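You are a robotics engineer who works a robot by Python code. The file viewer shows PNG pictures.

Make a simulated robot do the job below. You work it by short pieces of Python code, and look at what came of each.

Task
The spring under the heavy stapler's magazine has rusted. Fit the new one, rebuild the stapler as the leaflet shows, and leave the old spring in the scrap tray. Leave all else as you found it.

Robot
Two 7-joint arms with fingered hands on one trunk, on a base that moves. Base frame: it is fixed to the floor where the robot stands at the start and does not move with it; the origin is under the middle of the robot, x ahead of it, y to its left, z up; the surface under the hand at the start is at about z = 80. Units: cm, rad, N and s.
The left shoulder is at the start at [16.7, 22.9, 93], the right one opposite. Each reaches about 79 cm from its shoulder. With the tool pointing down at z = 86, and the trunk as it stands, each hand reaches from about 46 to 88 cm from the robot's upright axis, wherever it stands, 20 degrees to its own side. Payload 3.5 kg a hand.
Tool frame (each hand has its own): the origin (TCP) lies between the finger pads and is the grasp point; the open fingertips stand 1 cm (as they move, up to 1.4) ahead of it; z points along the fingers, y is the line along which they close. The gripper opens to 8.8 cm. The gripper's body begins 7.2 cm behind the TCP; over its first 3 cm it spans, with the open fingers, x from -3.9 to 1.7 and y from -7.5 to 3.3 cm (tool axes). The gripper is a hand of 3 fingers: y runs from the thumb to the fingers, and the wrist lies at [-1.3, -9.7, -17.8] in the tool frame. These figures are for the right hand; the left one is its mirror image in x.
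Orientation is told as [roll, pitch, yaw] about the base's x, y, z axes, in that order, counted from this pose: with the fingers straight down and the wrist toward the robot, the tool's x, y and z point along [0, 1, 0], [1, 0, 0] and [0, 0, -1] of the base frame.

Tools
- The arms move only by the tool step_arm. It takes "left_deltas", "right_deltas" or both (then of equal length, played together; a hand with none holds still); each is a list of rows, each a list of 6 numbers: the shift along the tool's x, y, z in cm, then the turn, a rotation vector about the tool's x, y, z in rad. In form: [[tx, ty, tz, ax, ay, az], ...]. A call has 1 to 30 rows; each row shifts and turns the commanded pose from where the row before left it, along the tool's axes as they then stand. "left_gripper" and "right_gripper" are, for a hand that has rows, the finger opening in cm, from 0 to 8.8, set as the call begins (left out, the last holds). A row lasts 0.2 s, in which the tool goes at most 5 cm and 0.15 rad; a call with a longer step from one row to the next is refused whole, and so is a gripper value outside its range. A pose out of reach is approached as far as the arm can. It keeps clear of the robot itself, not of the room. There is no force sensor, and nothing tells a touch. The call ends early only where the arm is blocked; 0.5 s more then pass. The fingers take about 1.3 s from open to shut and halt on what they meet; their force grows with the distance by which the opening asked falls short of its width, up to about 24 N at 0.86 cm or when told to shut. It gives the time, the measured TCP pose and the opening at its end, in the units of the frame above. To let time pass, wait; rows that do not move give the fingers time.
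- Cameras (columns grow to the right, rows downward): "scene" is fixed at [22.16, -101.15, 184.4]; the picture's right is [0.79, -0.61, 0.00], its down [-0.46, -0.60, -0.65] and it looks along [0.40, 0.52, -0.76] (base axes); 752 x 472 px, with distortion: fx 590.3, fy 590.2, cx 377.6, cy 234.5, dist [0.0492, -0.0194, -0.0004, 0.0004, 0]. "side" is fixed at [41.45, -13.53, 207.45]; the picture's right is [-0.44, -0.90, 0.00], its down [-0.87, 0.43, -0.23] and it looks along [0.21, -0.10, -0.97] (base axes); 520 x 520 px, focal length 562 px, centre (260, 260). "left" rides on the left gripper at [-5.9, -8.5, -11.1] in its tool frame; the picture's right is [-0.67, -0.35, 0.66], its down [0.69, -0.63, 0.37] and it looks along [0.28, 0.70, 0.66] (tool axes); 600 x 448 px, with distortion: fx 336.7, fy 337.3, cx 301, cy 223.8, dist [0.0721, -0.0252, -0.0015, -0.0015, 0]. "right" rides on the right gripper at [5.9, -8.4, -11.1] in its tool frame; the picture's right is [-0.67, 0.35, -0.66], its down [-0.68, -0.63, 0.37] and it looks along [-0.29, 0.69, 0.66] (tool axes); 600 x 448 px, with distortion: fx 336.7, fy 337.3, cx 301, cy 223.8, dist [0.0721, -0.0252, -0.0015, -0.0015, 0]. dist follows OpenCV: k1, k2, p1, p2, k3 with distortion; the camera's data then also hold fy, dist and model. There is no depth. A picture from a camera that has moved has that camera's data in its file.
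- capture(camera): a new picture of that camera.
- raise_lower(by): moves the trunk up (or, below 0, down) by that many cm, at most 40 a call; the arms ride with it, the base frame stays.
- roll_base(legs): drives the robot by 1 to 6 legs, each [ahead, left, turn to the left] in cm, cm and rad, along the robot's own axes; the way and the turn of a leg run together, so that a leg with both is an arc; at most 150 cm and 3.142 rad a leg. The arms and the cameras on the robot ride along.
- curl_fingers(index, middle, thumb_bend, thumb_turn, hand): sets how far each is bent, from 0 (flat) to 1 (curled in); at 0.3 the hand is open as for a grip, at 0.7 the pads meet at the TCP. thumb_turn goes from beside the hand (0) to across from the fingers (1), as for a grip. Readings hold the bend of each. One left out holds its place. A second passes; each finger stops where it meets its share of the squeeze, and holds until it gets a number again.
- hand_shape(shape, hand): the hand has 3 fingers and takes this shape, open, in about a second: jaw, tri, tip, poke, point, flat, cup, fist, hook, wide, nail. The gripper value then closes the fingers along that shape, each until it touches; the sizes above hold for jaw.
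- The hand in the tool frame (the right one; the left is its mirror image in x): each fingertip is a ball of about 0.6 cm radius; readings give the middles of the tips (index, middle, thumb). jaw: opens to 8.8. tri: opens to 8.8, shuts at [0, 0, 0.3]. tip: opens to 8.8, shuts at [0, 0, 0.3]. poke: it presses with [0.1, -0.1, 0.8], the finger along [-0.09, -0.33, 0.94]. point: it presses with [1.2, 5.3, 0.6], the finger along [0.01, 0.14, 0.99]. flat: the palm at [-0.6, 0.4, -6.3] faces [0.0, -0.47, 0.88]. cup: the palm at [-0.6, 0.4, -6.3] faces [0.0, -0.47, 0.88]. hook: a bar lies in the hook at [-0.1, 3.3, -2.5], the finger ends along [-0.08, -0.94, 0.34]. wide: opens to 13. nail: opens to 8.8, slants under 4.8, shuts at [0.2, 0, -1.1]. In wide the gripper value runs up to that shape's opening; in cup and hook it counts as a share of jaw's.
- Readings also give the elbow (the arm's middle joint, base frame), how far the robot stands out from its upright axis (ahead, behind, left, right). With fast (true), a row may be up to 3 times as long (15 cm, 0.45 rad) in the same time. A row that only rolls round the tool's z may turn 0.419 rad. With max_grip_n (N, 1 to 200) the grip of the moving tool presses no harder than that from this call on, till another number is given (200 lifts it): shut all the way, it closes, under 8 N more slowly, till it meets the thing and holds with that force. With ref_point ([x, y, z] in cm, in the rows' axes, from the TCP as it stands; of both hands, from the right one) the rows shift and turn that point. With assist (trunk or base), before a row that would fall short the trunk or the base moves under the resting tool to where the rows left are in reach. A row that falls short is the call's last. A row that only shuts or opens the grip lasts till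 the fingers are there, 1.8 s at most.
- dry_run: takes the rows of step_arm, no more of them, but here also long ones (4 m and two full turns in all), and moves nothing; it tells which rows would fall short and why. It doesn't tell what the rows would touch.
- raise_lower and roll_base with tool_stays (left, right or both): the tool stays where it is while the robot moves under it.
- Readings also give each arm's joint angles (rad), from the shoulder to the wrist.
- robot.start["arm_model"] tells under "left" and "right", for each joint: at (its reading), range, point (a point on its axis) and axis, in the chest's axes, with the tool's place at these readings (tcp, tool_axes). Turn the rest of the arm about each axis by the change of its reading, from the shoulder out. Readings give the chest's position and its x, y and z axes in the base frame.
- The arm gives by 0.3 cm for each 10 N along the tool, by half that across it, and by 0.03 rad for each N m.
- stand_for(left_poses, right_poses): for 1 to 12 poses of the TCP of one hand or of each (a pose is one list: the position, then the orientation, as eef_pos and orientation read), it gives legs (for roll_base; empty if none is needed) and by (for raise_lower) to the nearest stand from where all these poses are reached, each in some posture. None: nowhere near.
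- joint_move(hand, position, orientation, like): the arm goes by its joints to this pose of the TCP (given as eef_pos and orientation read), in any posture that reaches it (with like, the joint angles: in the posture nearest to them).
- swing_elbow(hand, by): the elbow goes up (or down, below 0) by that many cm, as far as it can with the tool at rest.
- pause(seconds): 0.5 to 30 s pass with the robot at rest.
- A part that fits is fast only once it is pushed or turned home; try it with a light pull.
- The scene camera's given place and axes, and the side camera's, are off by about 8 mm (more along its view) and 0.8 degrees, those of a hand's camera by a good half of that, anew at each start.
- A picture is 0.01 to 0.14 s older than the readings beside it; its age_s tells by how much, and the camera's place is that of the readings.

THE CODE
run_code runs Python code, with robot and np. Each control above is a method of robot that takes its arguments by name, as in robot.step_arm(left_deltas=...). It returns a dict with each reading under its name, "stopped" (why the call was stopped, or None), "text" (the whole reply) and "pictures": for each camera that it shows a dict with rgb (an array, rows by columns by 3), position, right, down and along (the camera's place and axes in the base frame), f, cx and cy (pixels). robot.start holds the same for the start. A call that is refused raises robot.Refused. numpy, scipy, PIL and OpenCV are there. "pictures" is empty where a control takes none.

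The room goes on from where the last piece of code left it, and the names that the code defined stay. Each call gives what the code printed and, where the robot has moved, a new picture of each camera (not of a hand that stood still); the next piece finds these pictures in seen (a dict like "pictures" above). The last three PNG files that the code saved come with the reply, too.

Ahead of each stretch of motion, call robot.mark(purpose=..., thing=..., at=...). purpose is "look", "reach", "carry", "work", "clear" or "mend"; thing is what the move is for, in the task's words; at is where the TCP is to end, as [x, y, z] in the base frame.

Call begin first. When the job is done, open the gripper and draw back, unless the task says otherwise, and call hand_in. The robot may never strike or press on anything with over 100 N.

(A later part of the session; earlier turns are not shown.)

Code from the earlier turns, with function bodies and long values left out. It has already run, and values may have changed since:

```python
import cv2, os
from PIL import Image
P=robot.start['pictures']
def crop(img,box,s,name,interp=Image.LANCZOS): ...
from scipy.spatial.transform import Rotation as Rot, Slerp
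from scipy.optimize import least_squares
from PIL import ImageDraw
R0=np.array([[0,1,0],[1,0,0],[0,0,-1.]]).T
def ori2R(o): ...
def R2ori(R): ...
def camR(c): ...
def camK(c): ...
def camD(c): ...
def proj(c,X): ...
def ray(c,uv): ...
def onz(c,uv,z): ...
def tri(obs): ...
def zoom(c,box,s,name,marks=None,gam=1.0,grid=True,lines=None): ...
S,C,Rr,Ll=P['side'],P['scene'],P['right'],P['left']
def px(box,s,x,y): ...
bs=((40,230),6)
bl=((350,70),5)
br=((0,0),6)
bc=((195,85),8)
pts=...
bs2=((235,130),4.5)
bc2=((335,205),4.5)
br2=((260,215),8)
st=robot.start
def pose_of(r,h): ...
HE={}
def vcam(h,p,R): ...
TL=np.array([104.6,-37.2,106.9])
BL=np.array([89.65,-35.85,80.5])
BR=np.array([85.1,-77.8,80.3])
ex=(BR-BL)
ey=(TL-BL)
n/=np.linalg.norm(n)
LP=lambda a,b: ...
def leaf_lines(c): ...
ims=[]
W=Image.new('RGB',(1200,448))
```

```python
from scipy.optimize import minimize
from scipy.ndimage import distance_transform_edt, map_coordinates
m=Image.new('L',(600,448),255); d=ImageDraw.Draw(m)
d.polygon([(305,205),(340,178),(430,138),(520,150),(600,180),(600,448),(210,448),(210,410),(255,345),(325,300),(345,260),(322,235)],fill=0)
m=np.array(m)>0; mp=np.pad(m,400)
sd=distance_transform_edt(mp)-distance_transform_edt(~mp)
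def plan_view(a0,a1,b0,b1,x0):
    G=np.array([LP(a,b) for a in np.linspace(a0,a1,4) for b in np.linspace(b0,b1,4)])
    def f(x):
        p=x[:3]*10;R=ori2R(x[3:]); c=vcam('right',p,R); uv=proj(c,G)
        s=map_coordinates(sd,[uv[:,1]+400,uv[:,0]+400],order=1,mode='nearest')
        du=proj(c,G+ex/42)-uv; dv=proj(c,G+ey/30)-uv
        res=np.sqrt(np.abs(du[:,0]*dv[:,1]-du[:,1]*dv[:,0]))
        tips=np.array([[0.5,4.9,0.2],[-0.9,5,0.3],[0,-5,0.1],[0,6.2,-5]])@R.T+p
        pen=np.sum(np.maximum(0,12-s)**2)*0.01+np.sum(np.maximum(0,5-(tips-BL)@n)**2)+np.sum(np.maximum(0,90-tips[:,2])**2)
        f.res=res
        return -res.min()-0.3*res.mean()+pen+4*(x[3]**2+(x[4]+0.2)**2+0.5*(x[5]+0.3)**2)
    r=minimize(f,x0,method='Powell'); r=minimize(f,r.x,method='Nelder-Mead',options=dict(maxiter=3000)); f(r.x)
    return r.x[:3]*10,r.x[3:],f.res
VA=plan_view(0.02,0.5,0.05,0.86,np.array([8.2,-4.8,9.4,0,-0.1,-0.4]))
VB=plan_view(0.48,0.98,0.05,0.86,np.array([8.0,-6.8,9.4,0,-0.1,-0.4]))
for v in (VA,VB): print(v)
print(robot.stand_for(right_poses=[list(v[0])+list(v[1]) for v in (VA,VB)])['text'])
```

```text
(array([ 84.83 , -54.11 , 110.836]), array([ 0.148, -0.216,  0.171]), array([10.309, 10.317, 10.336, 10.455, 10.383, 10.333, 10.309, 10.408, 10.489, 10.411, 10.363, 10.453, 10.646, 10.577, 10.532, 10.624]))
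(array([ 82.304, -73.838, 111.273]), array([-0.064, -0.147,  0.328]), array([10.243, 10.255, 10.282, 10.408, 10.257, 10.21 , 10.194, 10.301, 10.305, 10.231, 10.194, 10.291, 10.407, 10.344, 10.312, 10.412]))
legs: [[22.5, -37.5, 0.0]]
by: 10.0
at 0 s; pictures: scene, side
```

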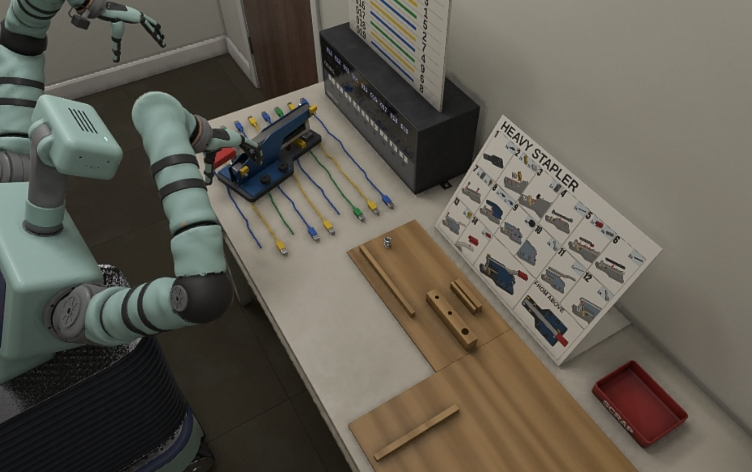

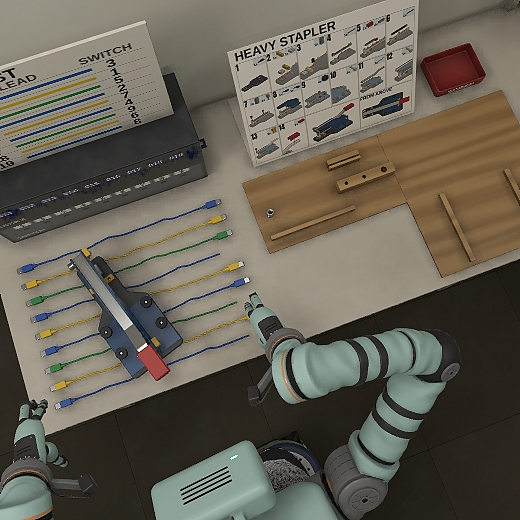

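```python
AM=st['arm_model']
def rodr(a,t):
    K=np.array([[0,-a[2],a[1]],[a[2],0,-a[0]],[-a[1],a[0],0]]); return np.eye(3)+np.sin(t)*K+(1-np.cos(t))*K@K
_A={h:dict(ax=np.array(AM[h]['axis'])/np.linalg.norm(AM[h]['axis'],axis=1)[:,None],pt=np.array(AM[h]['point']),at=np.array(AM[h]['at']),rg=np.array(AM[h]['range']),tcp=np.array(AM[h]['tcp']),R=Rot.from_matrix(np.array(AM[h]['tool_axes']).T).as_matrix()) for h in AM}
def chest_of(r): return np.array(r['chest position'],float), Rot.from_matrix(np.array(r['chest axes']).T).as_matrix()
def fk(h,q,ch,full=False):
    A=_A[h]; R=ch[1].copy(); t=ch[0].copy(); axs=[];pts=[]
    for i in range(7):
        axs.append(R@A['ax'][i]); pts.append(R@A['pt'][i]+t)
        Ri=rodr(A['ax'][i],q[i]-A['at'][i]); t=t+R@(A['pt'][i]-Ri@A['pt'][i]); R=R@Ri
    p=R@A['tcp']+t; Rt=R@A['R']
    return (p,Rt,np.array(axs),np.array(pts)) if full else (p,Rt)
def ik(h,p,R,ch,q0,it=80,marg=0.03):
    q=np.array(q0,float); rg=_A[h]['rg']; lo=rg[:,0]+marg; hi=rg[:,1]-marg
    for k in range(it):
        pp,RR,axs,pts=fk(h,q,ch,True)
        e=np.r_[(p-pp)/20,Rot.from_matrix(R@RR.T).as_rotvec()]
        J=np.r_[np.cross(axs,pp-pts).T/20,axs.T]
        if np.linalg.norm(e)<2e-4: break
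        w=np.ones(7)
        for _ in range(3):
            Jw=J*w; dq=w*(Jw.T@np.linalg.solve(Jw@Jw.T+1e-3*np.eye(6),e))
            bad=((q<=lo+1e-6)&(dq<0))|((q>=hi-1e-6)&(dq>0))
            if not bad.any(): break
            w[bad]=0
        s=np.abs(dq).max(); dq*=min(1,0.3/max(s,1e-9)); q=np.clip(q+dq,lo,hi)
    pp,RR=fk(h,q,ch)
    return q,np.linalg.norm(p-pp),np.linalg.norm(Rot.from_matrix(R@RR.T).as_rotvec())
CH0=chest_of(st)
def chest_at(x,y,th=0):
    Rz=Rot.from_euler('z',th).as_matrix(); return Rz@CH0[0]+[x,y,0],Rz@CH0[1]
for h in AM: print(fk(h,st[h+'_joint angles'],CH0)[0]-st[h+'_eef_pos'])
VA=plan_view(0.03,0.33,0.06,0.56,np.array([8.2,-4.6,9.8,0,-0.1,-0.2]))
VB=plan_view(0.52,0.97,0.33,0.84,np.array([8.4,-7.2,10.8,0,-0.1,-0.2]))
for v in (VA,VB):
    print(v[0],v[1],v[2].min(),v[2].mean())
    for b in [(12,-15),(15,-20),(15,-30),(15,-38)]:
        print('  ',b,ik('right',v[0],ori2R(v[1]),chest_at(*b),st['right_joint angles']))
```

```text
[-0.414  0.008  0.386]
[-0.536 -0.157  0.288]
[ 85.298 -50.169  92.713] [ 0.217 -0.276 -0.199] 14.688055894039092 16.641581508864167
   (12, -15) (array([ 1.974,  1.553, -1.138,  1.547, -2.135,  1.166, -2.633]), np.float64(3.2540461823140585e-05), np.float64(1.002071841769763e-06))
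   (15, -20) (array([ 1.987,  1.563, -1.116,  1.753, -2.267,  1.277, -2.46 ]), np.float64(0.0021983644132044463), np.float64(2.9476833323033232e-05))
   (15, -30) (array([ 2.066,  1.339, -1.128,  1.803, -2.491,  1.496, -2.308]), np.float64(2.217720381103734e-05), np.float64(4.3981500170644104e-07))
   (15, -38) (array([ 2.153,  1.131, -1.183,  1.761, -2.613,  1.629, -2.221]), np.float64(1.0314776382528345e-05), np.float64(5.881714049548122e-07))
[ 86.288 -77.916 100.532] [ 0.349 -0.258  0.008] 14.028112154511135 14.200317946537792
   (12, -15) (array([ 2.618,  1.744, -2.008,  1.078, -1.534,  0.717, -2.972]), np.float64(4.571899442810992), np.float64(0.5644090339159915))
   (15, -20) (array([ 2.83 ,  1.795, -2.159,  1.235, -1.559,  0.807, -2.972]), np.float64(3.665538619987052), np.float64(0.447489859831217))
   (15, -30) (array([ 2.501,  1.764, -1.709,  1.351, -1.611,  0.962, -2.972]), np.float64(1.982745136103376), np.float64(0.27727297310219085))
   (15, -38) (array([ 2.411,  1.687, -1.558,  1.396, -1.611,  1.046, -2.972]), np.float64(0.8428085549081638), np.float64(0.14366799451325785))
at 0 s; pictures: none, as the robot has not moved
```

```python
def plan_view_q(a0,a1,b0,b1,q0,ch):
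    G=np.array([LP(a,b) for a in np.linspace(a0,a1,4) for b in np.linspace(b0,b1,4)])
    rg=_A['right']['rg']
    def f(q):
        p,R,axs,pts=fk('right',q,ch,True); c=vcam('right',p,R); uv=proj(c,G)
        s=map_coordinates(sd,[uv[:,1]+400,uv[:,0]+400],order=1,mode='nearest')
        du=proj(c,G+ex/42)-uv; dv=proj(c,G+ey/30)-uv
        res=np.sqrt(np.abs(du[:,0]*dv[:,1]-du[:,1]*dv[:,0]))
        tips=np.array([[0.5,4.9,0.2],[-0.9,5,0.3],[0,-5,0.1],[0,6.2,-5]])@R.T+p
        pen=np.sum(np.maximum(0,8-s)**2)*0.01+np.sum(np.maximum(0,5-(tips-BL)@n)**2)+np.sum(np.maximum(0,90-tips[:,2])**2)
        pen+=100*np.sum(np.maximum(0,q-(rg[:,1]-0.2))**2+np.maximum(0,rg[:,0]+0.2-q)**2)+10*max(0,0.8-q[3])**2
        f.res=res
        return -res.min()-0.3*res.mean()+pen+1.0*np.sum((q-q0)**2)
    r=minimize(f,q0,method='BFGS'); r=minimize(f,r.x,method='Nelder-Mead',options=dict(maxiter=2500)); f(r.x)
    p,R=fk('right',r.x,ch)
    return p,R2ori(R),f.res.min(),f.res.mean(),r.x
ch=chest_at(14,-25)
q0=np.array([2.03,1.45,-1.12,1.78,-2.37,1.38,-2.4])
VA=plan_view_q(0.03,0.33,0.06,0.56,q0,ch); print(VA)
VB=plan_view_q(0.52,0.97,0.33,0.84,q0,ch); print(VB)
VC=plan_view_q(0.33,0.66,0.3,0.84,q0,ch); print(VC)
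```

```text
(array([ 84.755, -50.447,  91.536]), array([ 0.335, -0.299, -0.304]), np.float64(14.882363593285788), np.float64(16.971107787829162), array([ 1.952,  1.486, -1.097,  1.838, -2.44 ,  1.307, -2.17 ]))
(array([ 83.13 , -72.537,  92.703]), array([ 0.811, -0.241, -0.612]), np.float64(14.152064501793076), np.float64(16.183054487219955), array([ 1.879,  1.932, -1.354,  1.579, -1.491,  0.51 , -2.328]))
(array([ 86.468, -64.022,  96.906]), array([ 0.552, -0.262, -0.466]), np.float64(14.79710422276453), np.float64(17.07088596763887), array([ 2.155,  1.692, -1.358,  1.534, -1.932,  0.971, -2.349]))
at 0 s; pictures: none, as the robot has not moved
```

```python
import pickle,time
LOG=[]; VIEWS={}
cur=dict(r=st)
CMD={h:pose_of(st,h) for h in ('left','right')}
def sync(r,hands=('left','right')):
    cur['r']=r
    for h in hands: CMD[h]=pose_of(r,h)
def path_poses(p0,R0_,wps,v=3.5,w=0.12,ease=True,blend=0.0,nmin=1):
    # wps: list of (p,R); returns list of poses, one per row
    Ps=[np.array(p0,float)]+[np.array(a,float) for a,b in wps]; Rs=[R0_]+[b for a,b in wps]
    T=[0]
    for i in range(1,len(Ps)):
        ang=np.linalg.norm(Rot.from_matrix(Rs[i-1].T@Rs[i]).as_rotvec())
        T.append(T[-1]+max(np.linalg.norm(Ps[i]-Ps[i-1])/v,ang/w,1e-4))
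    T=np.array(T); sl=Slerp(T,Rot.from_matrix(np.array(Rs))); Ps=np.array(Ps)
    N=max(nmin,int(np.ceil(T[-1]+(1.2 if ease and T[-1]>2 else 0))))
    wts=np.ones(N)
    if ease and N>=4: wts[0]=0.5; wts[-1]=0.3; wts[-2]=0.8
    while (wts/wts.sum()*T[-1]).max()>1.001:
        wts=np.insert(wts,len(wts)//2,1)
    ts=np.clip(np.cumsum(wts)/wts.sum()*T[-1],0,T[-1])
    out=[]
    for t in ts:
        b=min(blend,t,T[-1]-t); tt=np.linspace(t-b,t+b,7)
        p=np.array([np.interp(tt,T,Ps[:,k]).mean() for k in range(3)])
        out.append((p,sl(t).as_matrix()))
    return out
def rows_of(p,R,poses):
    rows=[]
    for p1,R1 in poses:
        rows.append([float(x) for x in np.r_[R.T@(p1-p),Rot.from_matrix(R.T@R1).as_rotvec()]]); p,R=p1,R1
    return rows
def report(r,hands):
    for h in hands:
        p,R=pose_of(r,h)
        print(h,'p',p,'o',np.array(r[h+'_orientation']),'gap',r[h+'_finger_gap'],'err',p-CMD[h][0],np.round(Rot.from_matrix(R@CMD[h][1].T).as_rotvec(),3),'q',np.array(r[h+'_joint angles']))
    if r['stopped']: print('STOPPED:',r['stopped'])
def play(poses,grip=None,quiet=False,**kw):
    # poses: dict hand->list of poses
    N=max(len(v) for v in poses.values())
    poses={h:v+[v[-1]]*(N-len(v)) for h,v in poses.items()}
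    for i in range(0,N,30):
        a=dict(kw)
        for h,v in poses.items():
            a[h+'_deltas']=rows_of(*CMD[h],v[i:i+30])
            if grip and h in grip and i==0: a[h+'_gripper']=grip[h]
        r=robot.step_arm(**a); cur['r']=r
        for h,v in poses.items(): CMD[h]=v[i:i+30][-1]
        LOG.append(({h:CMD[h] for h in poses},{k:x for k,x in r.items() if k!='pictures'},{k:{a:b for a,b in x.items() if a!='rgb'} for k,x in r['pictures'].items()}))
        if r['stopped']:
            report(r,poses.keys()); sync(r,poses.keys()); print(r['text'][:600]); return r
    if not quiet: report(r,poses.keys())
    return r
def go(h,wps,g=None,v=3.5,w=0.12,blend=0.0,ease=True,hold=0,nmin=1,**kw):
    ps=path_poses(*CMD[h],wps,v,w,ease,blend,nmin); ps+= [ps[-1]]*hold
    return play({h:ps},None if g is None else {h:g},**kw)
def snap(name,cam):
    r=robot.capture(camera=cam); c=r['pictures'][cam]; VIEWS[name]=c; c['hand']=cam; c['reading']={k:x for k,x in cur['r'].items() if k!='pictures'}; return c
for k,nm in (('left','L0'),('right','R0'),('scene','C0'),('side','S0')):
    VIEWS[nm]=P[k]; P[k]['hand']=k; P[k]['reading']={a:b for a,b in st.items() if a!='pictures'}
robot.mark(purpose='look',thing='the leaflet',at=[float(x) for x in VA[0]])
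r=robot.roll_base(legs=[[14,-25,0]]); sync(r); print(r['text'])
snap('L1','left'); snap('R1','right')
r=go('right',[(VA[0],ori2R(VA[1]))])
print(list(r['pictures']))
cA=snap('RA','right')
def rect_leaf(c,a0,a1,b0,b1,s,name):
    A,B=np.meshgrid(np.linspace(a0,a1,int((a1-a0)*42*s)),np.linspace(b1,b0,int((b1-b0)*30*s)))
    X=BL+A[...,None]*ex+B[...,None]*ey; uv=proj(c,X.reshape(-1,3)).reshape(*A.shape,2).astype(np.float32)
    im=cv2.remap(c['rgb'],uv[...,0],uv[...,1],cv2.INTER_LANCZOS4); im=np.clip(im*1.4,0,255).astype(np.uint8); Image.fromarray(im).save(name)
rect_leaf(cA,-0.02,0.52,0,0.9,50,'a.png')
```

```text
clock: 2.4
left_eef_pos: [63.66, -6.5, 113.54]
left_orientation: [0.0, 0.003, 0.003]
left_finger_gap: 8.76
left_shape: jaw
left_bend: [0.3, 0.3, 0.3, 0.97]
left_fingertips: [[-0.55, 4.92, 0.19], [0.92, 5.01, 0.32], [-0.07, -5.05, 0.14]]
left_joint angles: [2.92, 1.306, -1.325, 1.609, 2.756, -2.447, 1.902]
left_elbow: [45.15, 15.05, 113.28]
right_eef_pos: [63.98, -44.38, 107.14]
right_orientation: [0.001, 0.003, 0.001]
right_finger_gap: 8.76
right_shape: jaw
right_bend: [0.3, 0.3, 0.3, 0.97]
right_fingertips: [[0.52, 4.93, 0.2], [-0.83, 4.96, 0.34], [-0.05, -5.0, 0.04]]
right_joint angles: [2.73, 1.408, -1.213, 1.857, -2.213, 2.316, -2.92]
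right_elbow: [45.9, -68.34, 109.29]
trunk travel left (down, up): [-2.5, 43.0]
robot x, y, heading: [14.55, -25.09, -0.001]
stands out: [56.2, 26.2, 47.3, 50.0]
chest position: [25.52, -25.18, 91.6]
chest axes: [[0.8839, 0.0006, -0.4677], [-0.0004, 1.0, 0.0006], [0.4677, -0.0004, 0.8839]]
right p [ 84.74 -50.35  91.77] o [ 0.334 -0.294 -0.302] gap 8.77 err [-0.015  0.097  0.234] [0.    0.005 0.001] q [ 1.969  1.496 -1.093  1.861 -2.436  1.333 -2.173]
[]
at 5 s; pictures: scene, right, left, side, a.png
```

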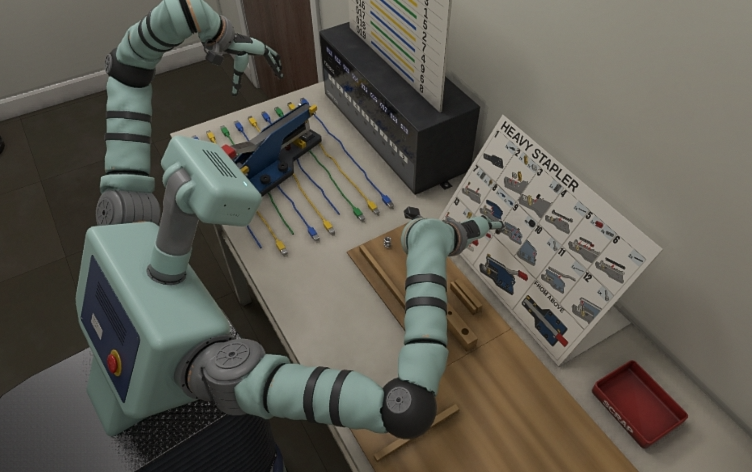

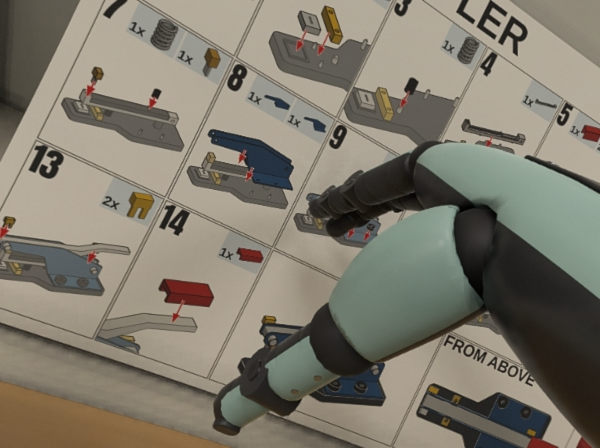

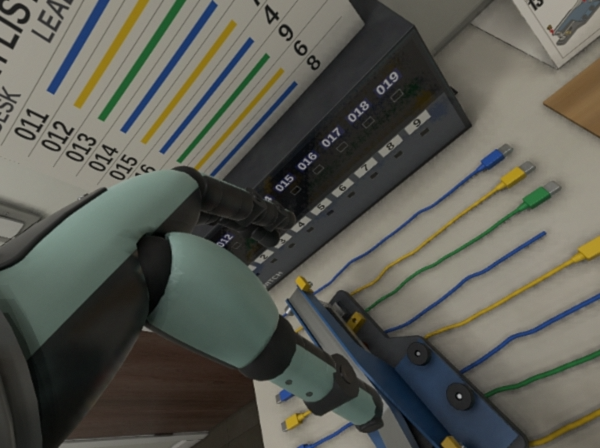

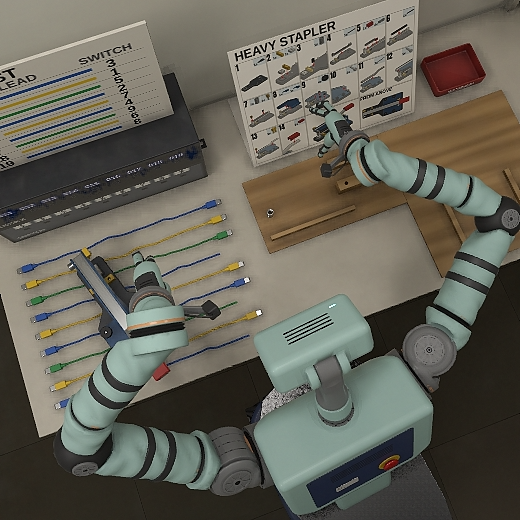

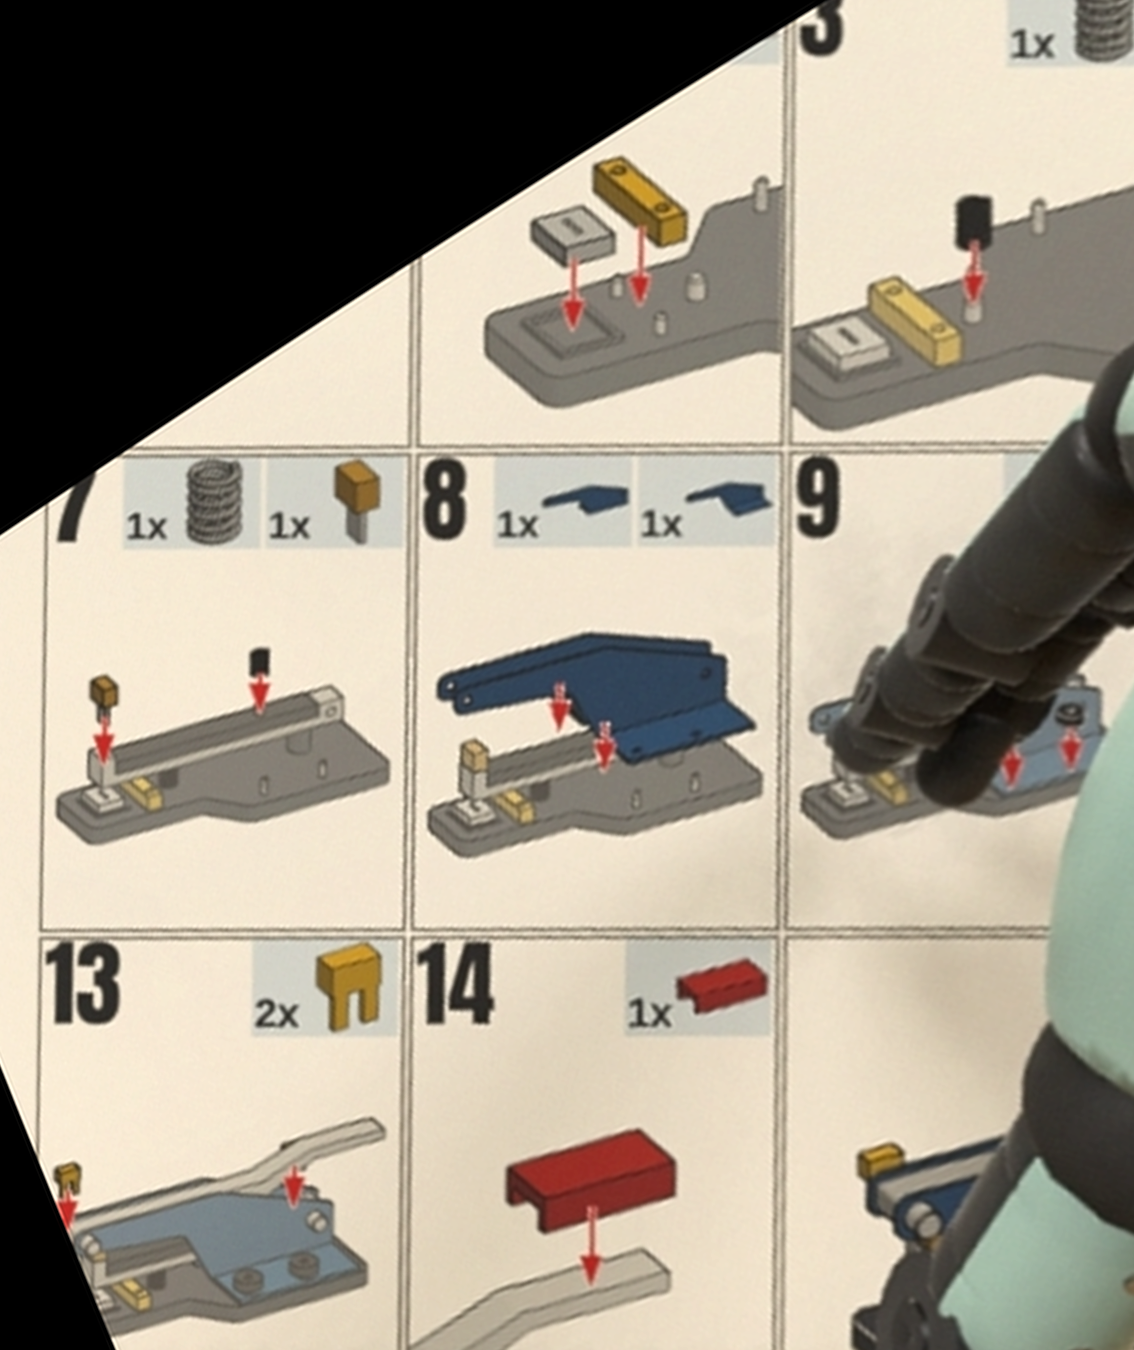

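```python
robot.mark(purpose='look',thing='the leaflet',at=[float(x) for x in VB[0]])
r=go('right',[(VC[0],ori2R(VC[1]))]); cC=snap('RC','right')
r=go('right',[(VB[0],ori2R(VB[1]))]); cB=snap('RB','right')
rect_leaf(cC,0.32,0.72,0.25,0.9,60,'a.png')
rect_leaf(cB,0.48,1.0,0.25,0.9,60,'b.png')
```

```text
right p [ 86.3  -64.03  97.23] o [ 0.552 -0.259 -0.467] gap 8.77 err [-0.168 -0.008  0.324] [ 0.002  0.003 -0.001] q [ 1.868  1.681 -0.967  1.555 -2.026  1.098 -2.388]
right p [ 83.03 -72.4   92.95] o [ 0.812 -0.242 -0.617] gap 8.77 err [-0.1    0.137  0.247] [ 0.001 -0.001 -0.005] q [ 1.55   1.962 -1.016  1.609 -1.501  0.51  -2.279]
at 9 s; pictures: scene, right, side, a.png, b.png
```

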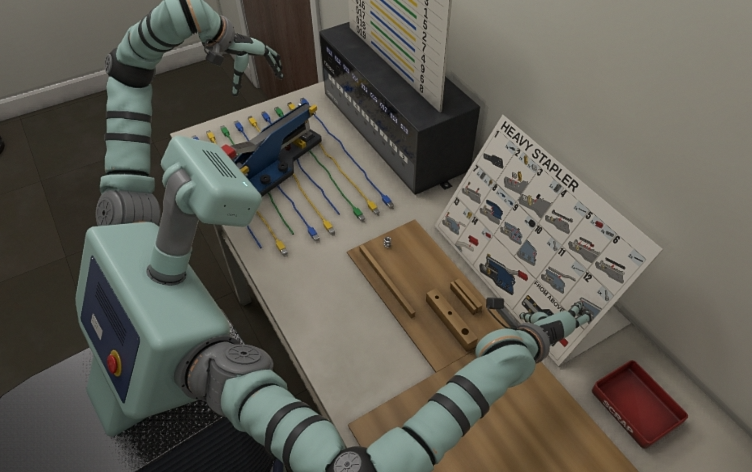

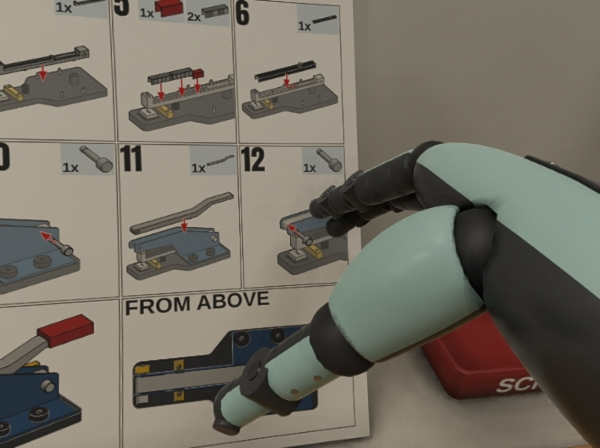

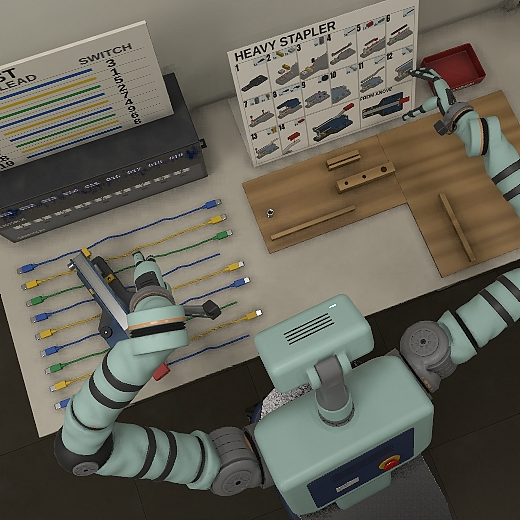

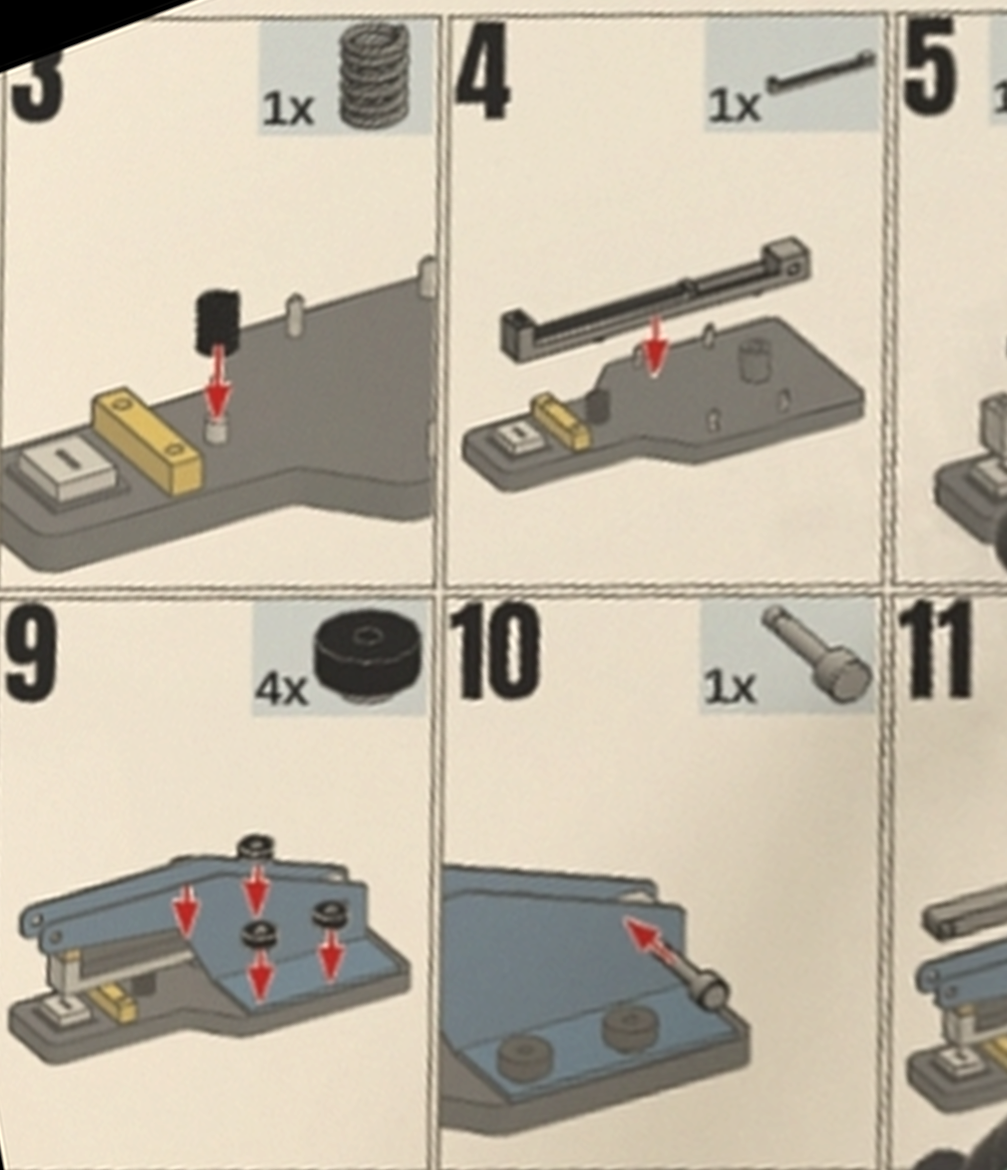

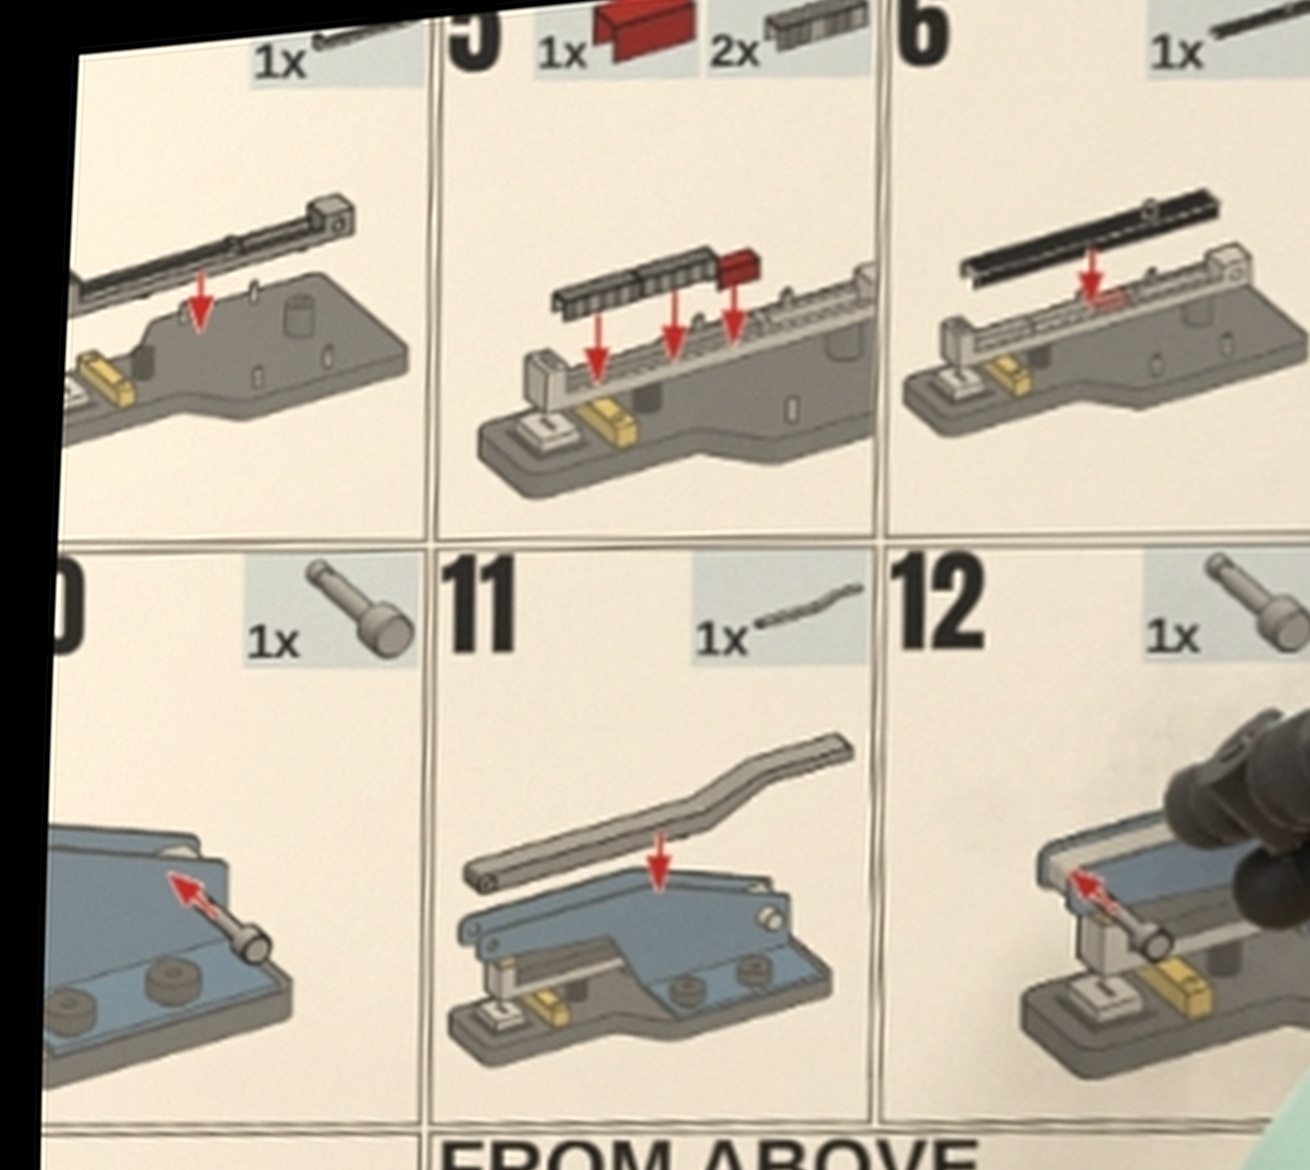

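```python
for a,b in (('L0','L1'),('R0','R1')):
    print(VIEWS[b]['position']-VIEWS[a]['position'], Rot.from_matrix(camR(VIEWS[b]).T@camR(VIEWS[a])).as_rotvec()*1000)
for k,c in VIEWS.items():
    h=c['hand']
    if h in('left','right'):
        p,R=pose_of(c['reading'],h)
        print(k,R.T@(c['position']-p),Rot.from_matrix((camR(c)@R).T@HE[h][1]).as_rotvec()*1000)
print(seen['right']['position'],VIEWS['RB']['position'])
zoom(VIEWS['R1'],(0,0,600,448),1.6,'a.png')
```

```text
[ 14.2  -25.16   0.02] [-0.795  2.129  0.681]
[ 14.28 -25.4   -0.11] [-0.007  1.537  1.007]
L0 [ -5.835  -8.379 -11.062] [0. 0. 0.]
R0 [  5.807  -8.535 -11.037] [0. 0. 0.]
L1 [ -5.725  -8.521 -11.104] [ 0.132 -0.79  -0.679]
R1 [  5.899  -8.427 -11.099] [-0.463 -2.007 -1.007]
RA [  5.969  -8.484 -11.044] [-1.316 -1.238 -1.518]
RC [  5.878  -8.592 -11.008] [ 2.193 -1.131 -4.406]
RB [  5.85   -8.479 -11.229] [-4.456 -1.501 -3.988]
[ 71.59 -69.34 102.54] [ 71.59 -69.34 102.54]
at 9 s; pictures: a.png
```

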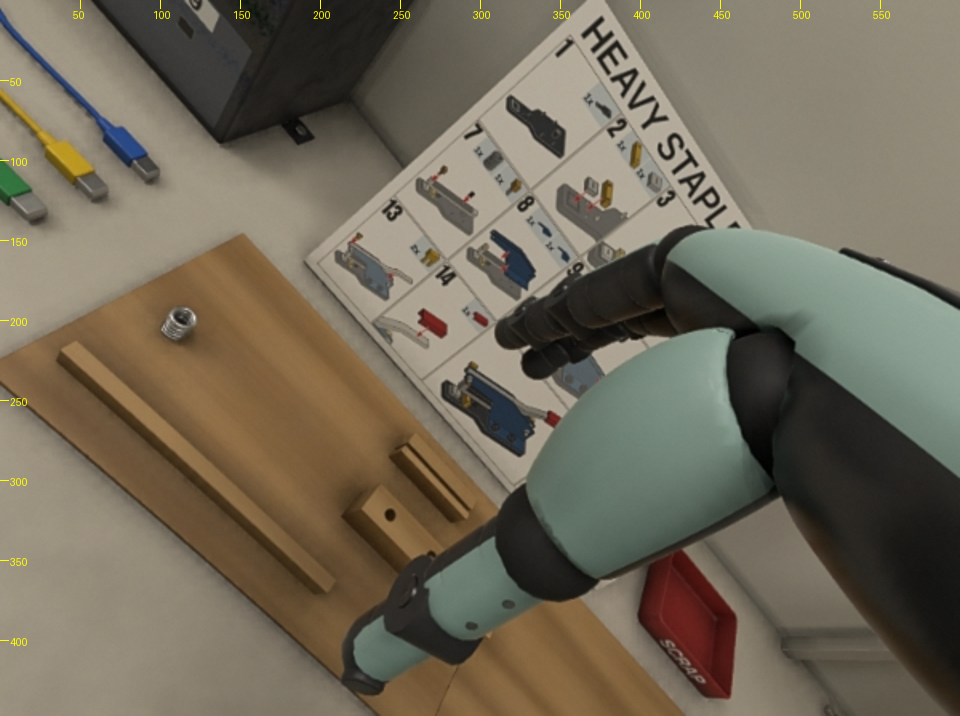

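```python
def handmask(h):
    m=Image.new('L',(600,448),255); d=ImageDraw.Draw(m)
    poly=[(300,200),(340,170),(430,132),(520,145),(600,175),(600,448),(205,448),(205,405),(250,340),(318,295),(338,260),(315,238)]
    if h=='left': poly=[(602-x,y) for x,y in poly]; 
    d.polygon(poly,fill=0); return np.array(m)
def rectify(c,O,e1,e2,W,H,s,blur=0):
    A,B=np.meshgrid(np.arange(int(W*s))/s,np.arange(int(H*s))/s)
    X=(O+A[...,None]*e1+B[...,None]*e2).reshape(-1,3)
    uv=proj(c,X).reshape(*A.shape,2).astype(np.float32)
    front=(((X-c['position'])@c['along'])/np.linalg.norm(X-c['position'],axis=1)>0.55).reshape(A.shape)
    im=cv2.remap(c['rgb'],uv[...,0],uv[...,1],cv2.INTER_CUBIC)
    mk=handmask(c['hand']) if c.get('hand') in('left','right') else np.full(c['rgb'].shape[:2],255,np.uint8)
    mk=cv2.remap(mk,uv[...,0],uv[...,1],cv2.INTER_NEAREST)*front
    return im,mk.astype(np.uint8),uv
def plane_tracks(names,O,e1,e2,W,H,s,tag,half=14,search=22,step=1.6,thr=0.8,sig=1.2):
    RS={k:rectify(VIEWS[k],O,e1,e2,W,H,s) for k in names}
    G={k:cv2.GaussianBlur(cv2.cvtColor(v[0],cv2.COLOR_RGB2GRAY).astype(np.float32),(0,0),sig) for k,v in RS.items()}
    ok={k:cv2.erode(v[1],np.ones((2*half+9,2*half+9),np.uint8),borderValue=0) for k,v in RS.items()}
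    tr={}; used=np.full(G[names[0]].shape,255,np.uint8)
    for ref in names:
        cs=cv2.goodFeaturesToTrack(G[ref],200,0.05,step*s,mask=ok[ref]&used,blockSize=9)
        if cs is None: continue
        for x,y in cs[:,0].astype(int):
            T=G[ref][y-half:y+half+1,x-half:x+half+1]; o={ref:RS[ref][2][y,x].astype(float)}
            for k in names:
                if k==ref: continue
                x0,y0=max(0,x-half-search),max(0,y-half-search)
                Wn=G[k][y0:y+half+search+1,x0:x+half+search+1]
                if min(Wn.shape)<2*half+4: continue
                Rm=cv2.matchTemplate(Wn,T,cv2.TM_CCOEFF_NORMED); _,mx,_,(i,j)=cv2.minMaxLoc(Rm)
                if mx<thr or i==0 or j==0 or i==Rm.shape[1]-1 or j==Rm.shape[0]-1: continue
                if not ok[k][y0+j+half,x0+i+half]: continue
                g=np.array([Rm[j,i+1]-Rm[j,i-1],Rm[j+1,i]-Rm[j-1,i]])/2
                hxy=(Rm[j+1,i+1]+Rm[j-1,i-1]-Rm[j+1,i-1]-Rm[j-1,i+1])/4
                Hs=np.array([[Rm[j,i+1]+Rm[j,i-1]-2*mx,hxy],[hxy,Rm[j+1,i]+Rm[j-1,i]-2*mx]])
                ev=np.linalg.eigvalsh(-Hs)
                if ev[0]<0.15*ev[1] or ev[0]<=0: continue
                dx,dy=-np.linalg.solve(Hs,g)
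                xx,yy=x0+i+half+dx,y0+j+half+dy
                o[k]=proj(VIEWS[k],O+xx/s*e1+yy/s*e2)[0]
            if len(o)>1:
                tr[f'{tag}{len(tr)}']=o; cv2.circle(used,(int(x),int(y)),int(step*s),0,-1)
    return tr,RS
e1=ex/np.linalg.norm(ex); e2=-np.cross(n,e1); 
if e2[2]>0:e2=-e2
TRK,RS=plane_tracks(['RC','RA','RB','R1','C0','S0'],TL,e1,e2,42,30,14,'lf',half=16,search=24,step=2.2,thr=0.75,sig=1.3)
from collections import Counter
print(len(TRK),Counter(k for o in TRK.values() for k in o))
# manual points
for k,o in pts.items():
    nm={id(S):'S0',id(C):'C0',id(Rr):'R0',id(Ll):'L0'}
    if k in('nutRF','nutRR','nutLF','nutLR','guideholeR','h1','h2','h3','bc1','bc2','bc3','bc4'): TRK[k]={nm[id(c)]:uv for c,uv in o}
zoom(VIEWS['L1'],(270,260,510,448),4.5,'a.png')
zoom(VIEWS['L1'],(400,60,600,280),4,'b.png')
```

```text
110 Counter({'C0': 105, 'S0': 75, 'R1': 39, 'RA': 34, 'RC': 33, 'RB': 31})
at 9 s; pictures: a.png, b.png
```

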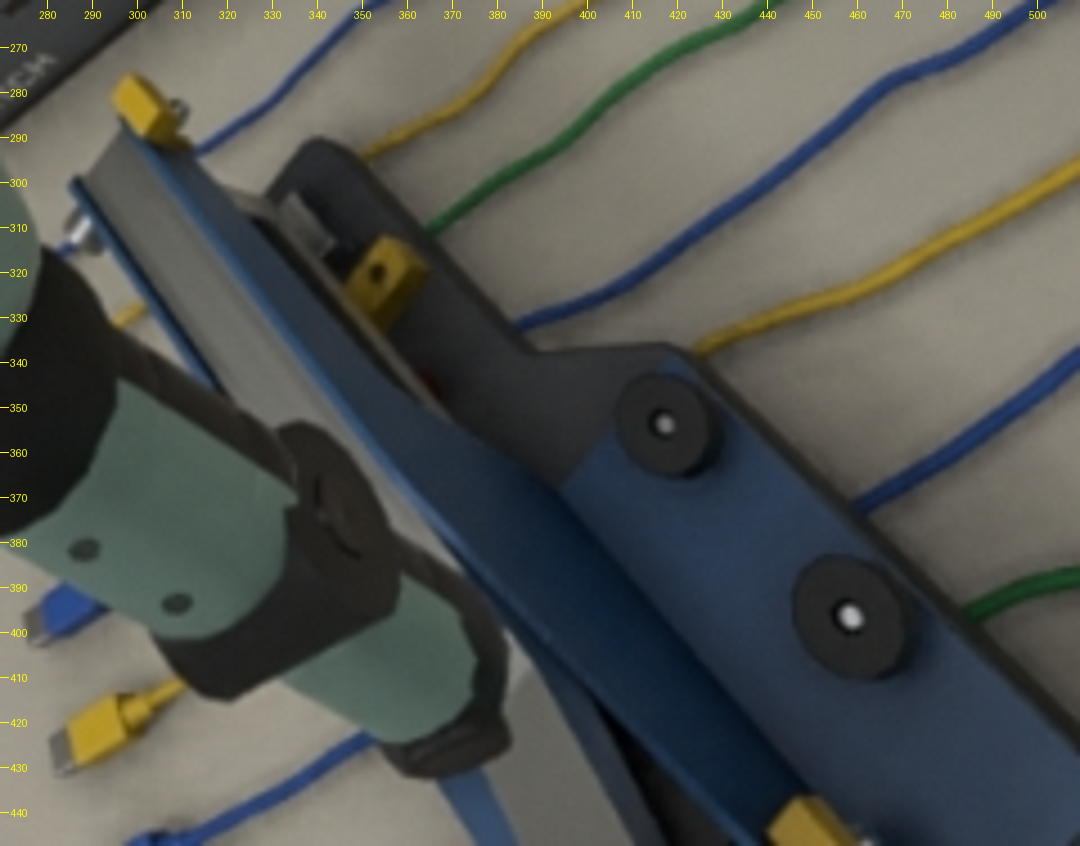

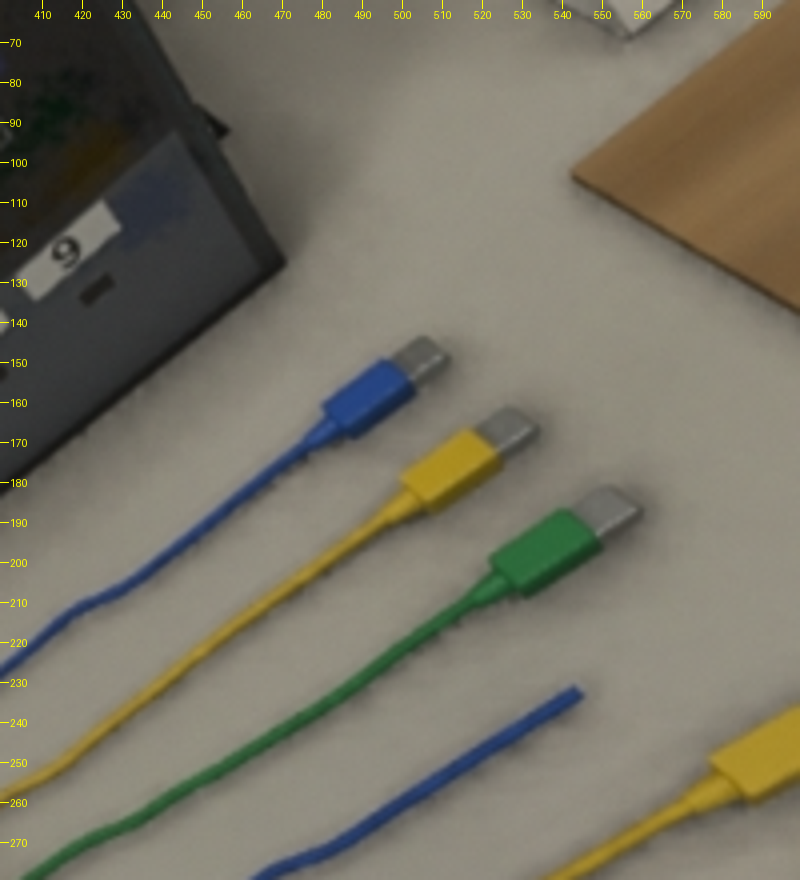

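```python
V=VIEWS
a,_=tri([(V['L1'],px((400,60),4,66,253)),(V['R0'],(316,125))]); print('9',a,_)
b,_=tri([(V['L0'],(312,132)),(V['C0'],(333,81))]); print('1',b,_)
u=(a-b); u[2]=0; u/=np.linalg.norm(u); u=ex/np.linalg.norm(ex); u[2]=0
O=a-u*38+np.array([0,0,11])
tr2,RS2=plane_tracks(['L1','L0','R0','C0'],O,u,np.array([0,0,-1.]),44,17,9,'sw',half=12,search=14,step=1.8,thr=0.75)
print(len(tr2),Counter(k for o in tr2.values() for k in o))
Image.fromarray(np.vstack([np.hstack([RS2['L1'][0],RS2['L0'][0]]),np.hstack([RS2['R0'][0],RS2['C0'][0]])])).save('a.png')
W=Image.new('RGB',(1200,600))
for i,(k,bx) in enumerate([('RB',(300,180,360,240)),('RB',(200,388,260,448)),('L1',(250,195,310,255)),('L0',(340,388,400,448))]):
    c=V[k]; h=c['hand']; 
    t,M=HE[h]; t=np.array([5.88 if h=='right' else -5.88,-8.47,-11.08])
    cc=dict(c); cc.update(position=t,right=M[0],down=M[1],along=M[2])
    tips=np.array(c['reading'][h+'_fingertips']); uv=proj(cc,tips)
    L=[]
    for X in tips:
        d=X-t; d/=np.linalg.norm(d); a1=np.cross(d,[1,0,0]); a1/=np.linalg.norm(a1); a2=np.cross(d,a1)
        L.append(proj(cc,[X+0.6*(a1*np.cos(q)+a2*np.sin(q)) for q in np.linspace(0,6.29,24)]))
    W.paste(zoom(c,bx,5,None,marks=uv,lines=L,gam=0.6),(300*i,0))
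W.crop((0,0,1200,300)).save('b.png')
```

```text
9 [ 89.493 -18.936  89.759] [[1.4, -1.8], [-2.4, -1.9]]
1 [97.801 18.294 86.28 ] [[-2.0, -0.8], [-0.6, 3.0]]
28 Counter({'L1': 26, 'R0': 24, 'L0': 10, 'C0': 2})
at 9 s; pictures: a.png, b.png
```

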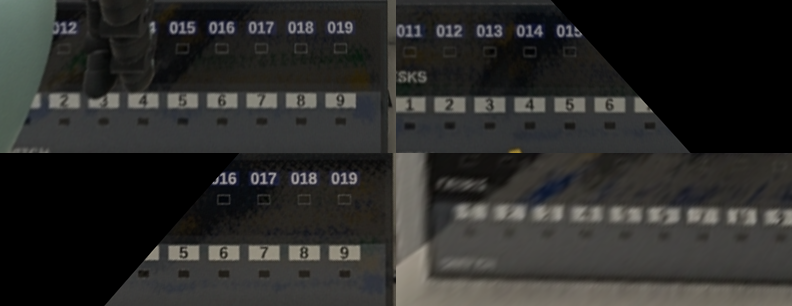

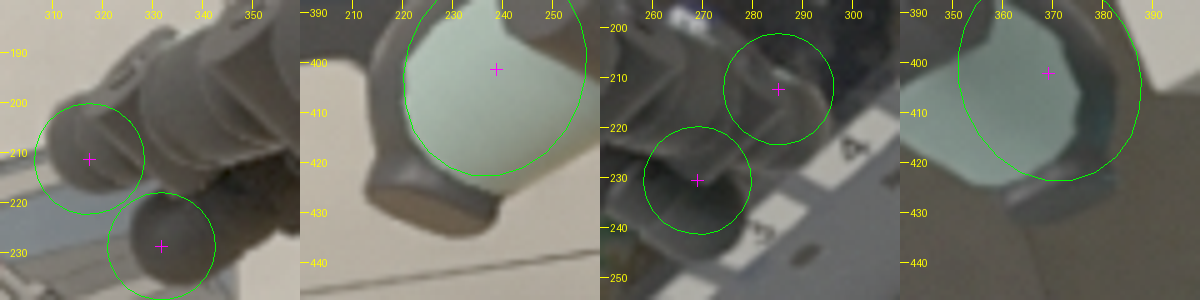

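```python
from scipy.sparse import lil_matrix
TRK.update({k:{a:b for a,b in o.items() if a!='C0'} for k,o in tr2.items() if len([a for a in o if a!='C0'])>1})
bL1=((270,260),4.5)
TRK['nutRF']['L1']=px(*bL1,665,424); TRK['nutRR']['L1']=px(*bL1,850,616); TRK['guideholeR']['L1']=px(*bL1,378,273)
TRK['bc2']['L1']=px((400,60),4,571,173); TRK['bc2']['R1']=px((0,0),1.6,244,234); TRK['h1']['R1']=px((0,0),1.6,390,515)
CAL={k:np.zeros(6) for k in('left','right','scene','side')}; DV={}
def corr(c,d,dv=None):
    M=camR(c); pos=c['position']+M.T@d[:3]; M2=Rot.from_rotvec(d[3:]).as_matrix().T@M
    if dv is not None:
        pos=pos+dv[:3]; M2=M2@Rot.from_rotvec(dv[3:]).as_matrix().T
    o=dict(c); o.update(position=pos,right=M2[0],down=M2[1],along=M2[2]); return o
def cv(k,own=True): 
    c=VIEWS[k]; return corr(c,CAL[c['hand']],DV.get(k) if own else None)
def run_ba(TRK,sp=0.05,sr=0.0015,verbose=True,extra=None):
    names=sorted({k for o in TRK.values() for k in o}); hv=[k for k in names if VIEWS[k]['hand'] in('left','right')]
    cams=list(CAL); keys=list(TRK); cs={k:cv(k) for k in names}
    X0=np.array([tri([(cs[k],uv) for k,uv in TRK[t].items()])[0] for t in keys])
    obs={k:([i for i,t in enumerate(keys) if k in TRK[t]],np.array([TRK[t][k] for t in keys if k in TRK[t]])) for k in names}
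    nc=24+6*len(hv); x0=np.r_[np.concatenate([CAL[k] for k in cams]),np.concatenate([DV.get(k,np.zeros(6)) for k in hv]),X0.ravel()]
    pri=np.r_[np.tile([.3,.3,.3,.005,.005,.005],2),np.tile([.6,.6,1.0,.009,.009,.009],2),np.tile([sp]*3+[sr]*3,len(hv))]
    def res(x):
        X=x[nc:].reshape(-1,3); out=[]
        for k in names:
            i=cams.index(VIEWS[k]['hand']); dv=x[24+6*hv.index(k):][:6] if k in hv else None
            e=((proj(corr(VIEWS[k],x[6*i:6*i+6],dv),X[obs[k][0]])-obs[k][1])/0.3).ravel()
            out.append(e/ (1+(e/2.0)**2)**0.25)
        return np.concatenate(out+[x[:nc]/pri])
    m=len(res(x0)); Sp=lil_matrix((m,len(x0))); r0=0
    for k in names:
        i=cams.index(VIEWS[k]['hand'])
        for j in obs[k][0]:
            Sp[r0:r0+2,6*i:6*i+6]=1; Sp[r0:r0+2,nc+3*j:nc+3*j+3]=1
            if k in hv: Sp[r0:r0+2,24+6*hv.index(k):30+6*hv.index(k)]=1
            r0+=2
    for j in range(nc): Sp[r0+j,j]=1
    from scipy.optimize._numdiff import approx_derivative, group_columns
    Sp=Sp.tocsr(); grp=group_columns(Sp); x=x0
    for it in range(25):
        J=approx_derivative(res,x,method='2-point',abs_step=1e-6,sparsity=(Sp,grp)); e=res(x)
        H=(J.T@J).toarray(); dx=-np.linalg.solve(H+1e-6*np.eye(len(x)),J.T@e)
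        a=1
        while np.sum(res(x+a*dx)**2)>e@e and a>0.01: a/=2
        x=x+a*dx
        if np.abs(a*dx[:nc]).max()<2e-4: break
    sg=np.sqrt(np.diag(np.linalg.inv(H+1e-6*np.eye(len(x)))))
    for i,k in enumerate(cams):
        CAL[k]=x[6*i:6*i+6]
        if verbose: print(k,CAL[k][:3],CAL[k][3:]*1000,'+-',sg[6*i:6*i+3],sg[6*i+3:6*i+6]*1000)
    for i,k in enumerate(hv): DV[k]=x[24+6*i:30+6*i]
    X=x[nc:].reshape(-1,3)
    if verbose:
        for k in names:
            e=np.linalg.norm(proj(cv(k),X[obs[k][0]])-obs[k][1],axis=1); print(k,len(e),'med %.2f max %.1f'%(np.median(e),e.max()),(np.r_[DV[k][:3],DV[k][3:]*1000].round(2) if k in DV else ''))
    return dict(zip(keys,X))
XP=run_ba(TRK)
for k in XP:
    if k[:2] not in('lf','sw'): print(k,XP[k])
```

```text
left [-0.112 -0.17  -0.513] [2.269 0.776 1.338] +- [0.173 0.19  0.175] [2.813 3.029 2.2  ]
right [-0.145  0.202  0.442] [ 1.649 -0.844 -0.534] +- [0.122 0.112 0.194] [2.222 1.968 2.165]
scene [0.247 0.141 0.643] [-5.12  -9.881 -1.974] +- [0.289 0.325 0.194] [2.478 2.205 1.998]
side [ 0.047  0.49  -0.035] [-13.583   7.125   5.17 ] +- [0.332 0.35  0.218] [2.782 2.521 1.831]
C0 115 med 0.07 max 1.7 
L0 11 med 0.04 max 0.2 [-0.01  0.01 -0.    0.53  0.29  0.44]
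L1 30 med 0.05 max 0.3 [ 0.   -0.02  0.02 -0.56 -0.35 -0.67]
R0 28 med 0.04 max 0.2 [ 0.01 -0.   -0.02 -0.78  0.31  0.27]
R1 41 med 0.09 max 13.1 [-0.01  0.04  0.01  1.16 -0.02  1.07]
RA 34 med 0.07 max 0.3 [-0.03 -0.04 -0.02 -0.73  0.55 -0.99]
RB 31 med 0.04 max 0.1 [-0.    0.07 -0.04  0.94  0.74  1.08]
RC 33 med 0.05 max 0.2 [ 0.04 -0.06  0.07 -0.18 -1.53 -1.1 ]
S0 87 med 0.10 max 9.5 
nutRF [68.661  0.405 83.495]
nutRR [63.    -0.763 83.375]
nutLF [66.458 10.986 83.461]
nutLR [60.857  9.805 83.272]
guideholeR [77.234  5.641 83.213]
h1 [ 73.258 -52.797  83.62 ]
h2 [ 72.839 -57.289  83.64 ]
h3 [ 72.307 -62.286  83.705]
bc1 [ 66.83  -29.631  80.259]
bc2 [ 85.204 -31.458  80.412]
bc3 [ 63.39  -64.344  80.577]
bc4 [ 44.033 -62.612  80.167]
at 9 s; pictures: none, as the robot has not moved
```

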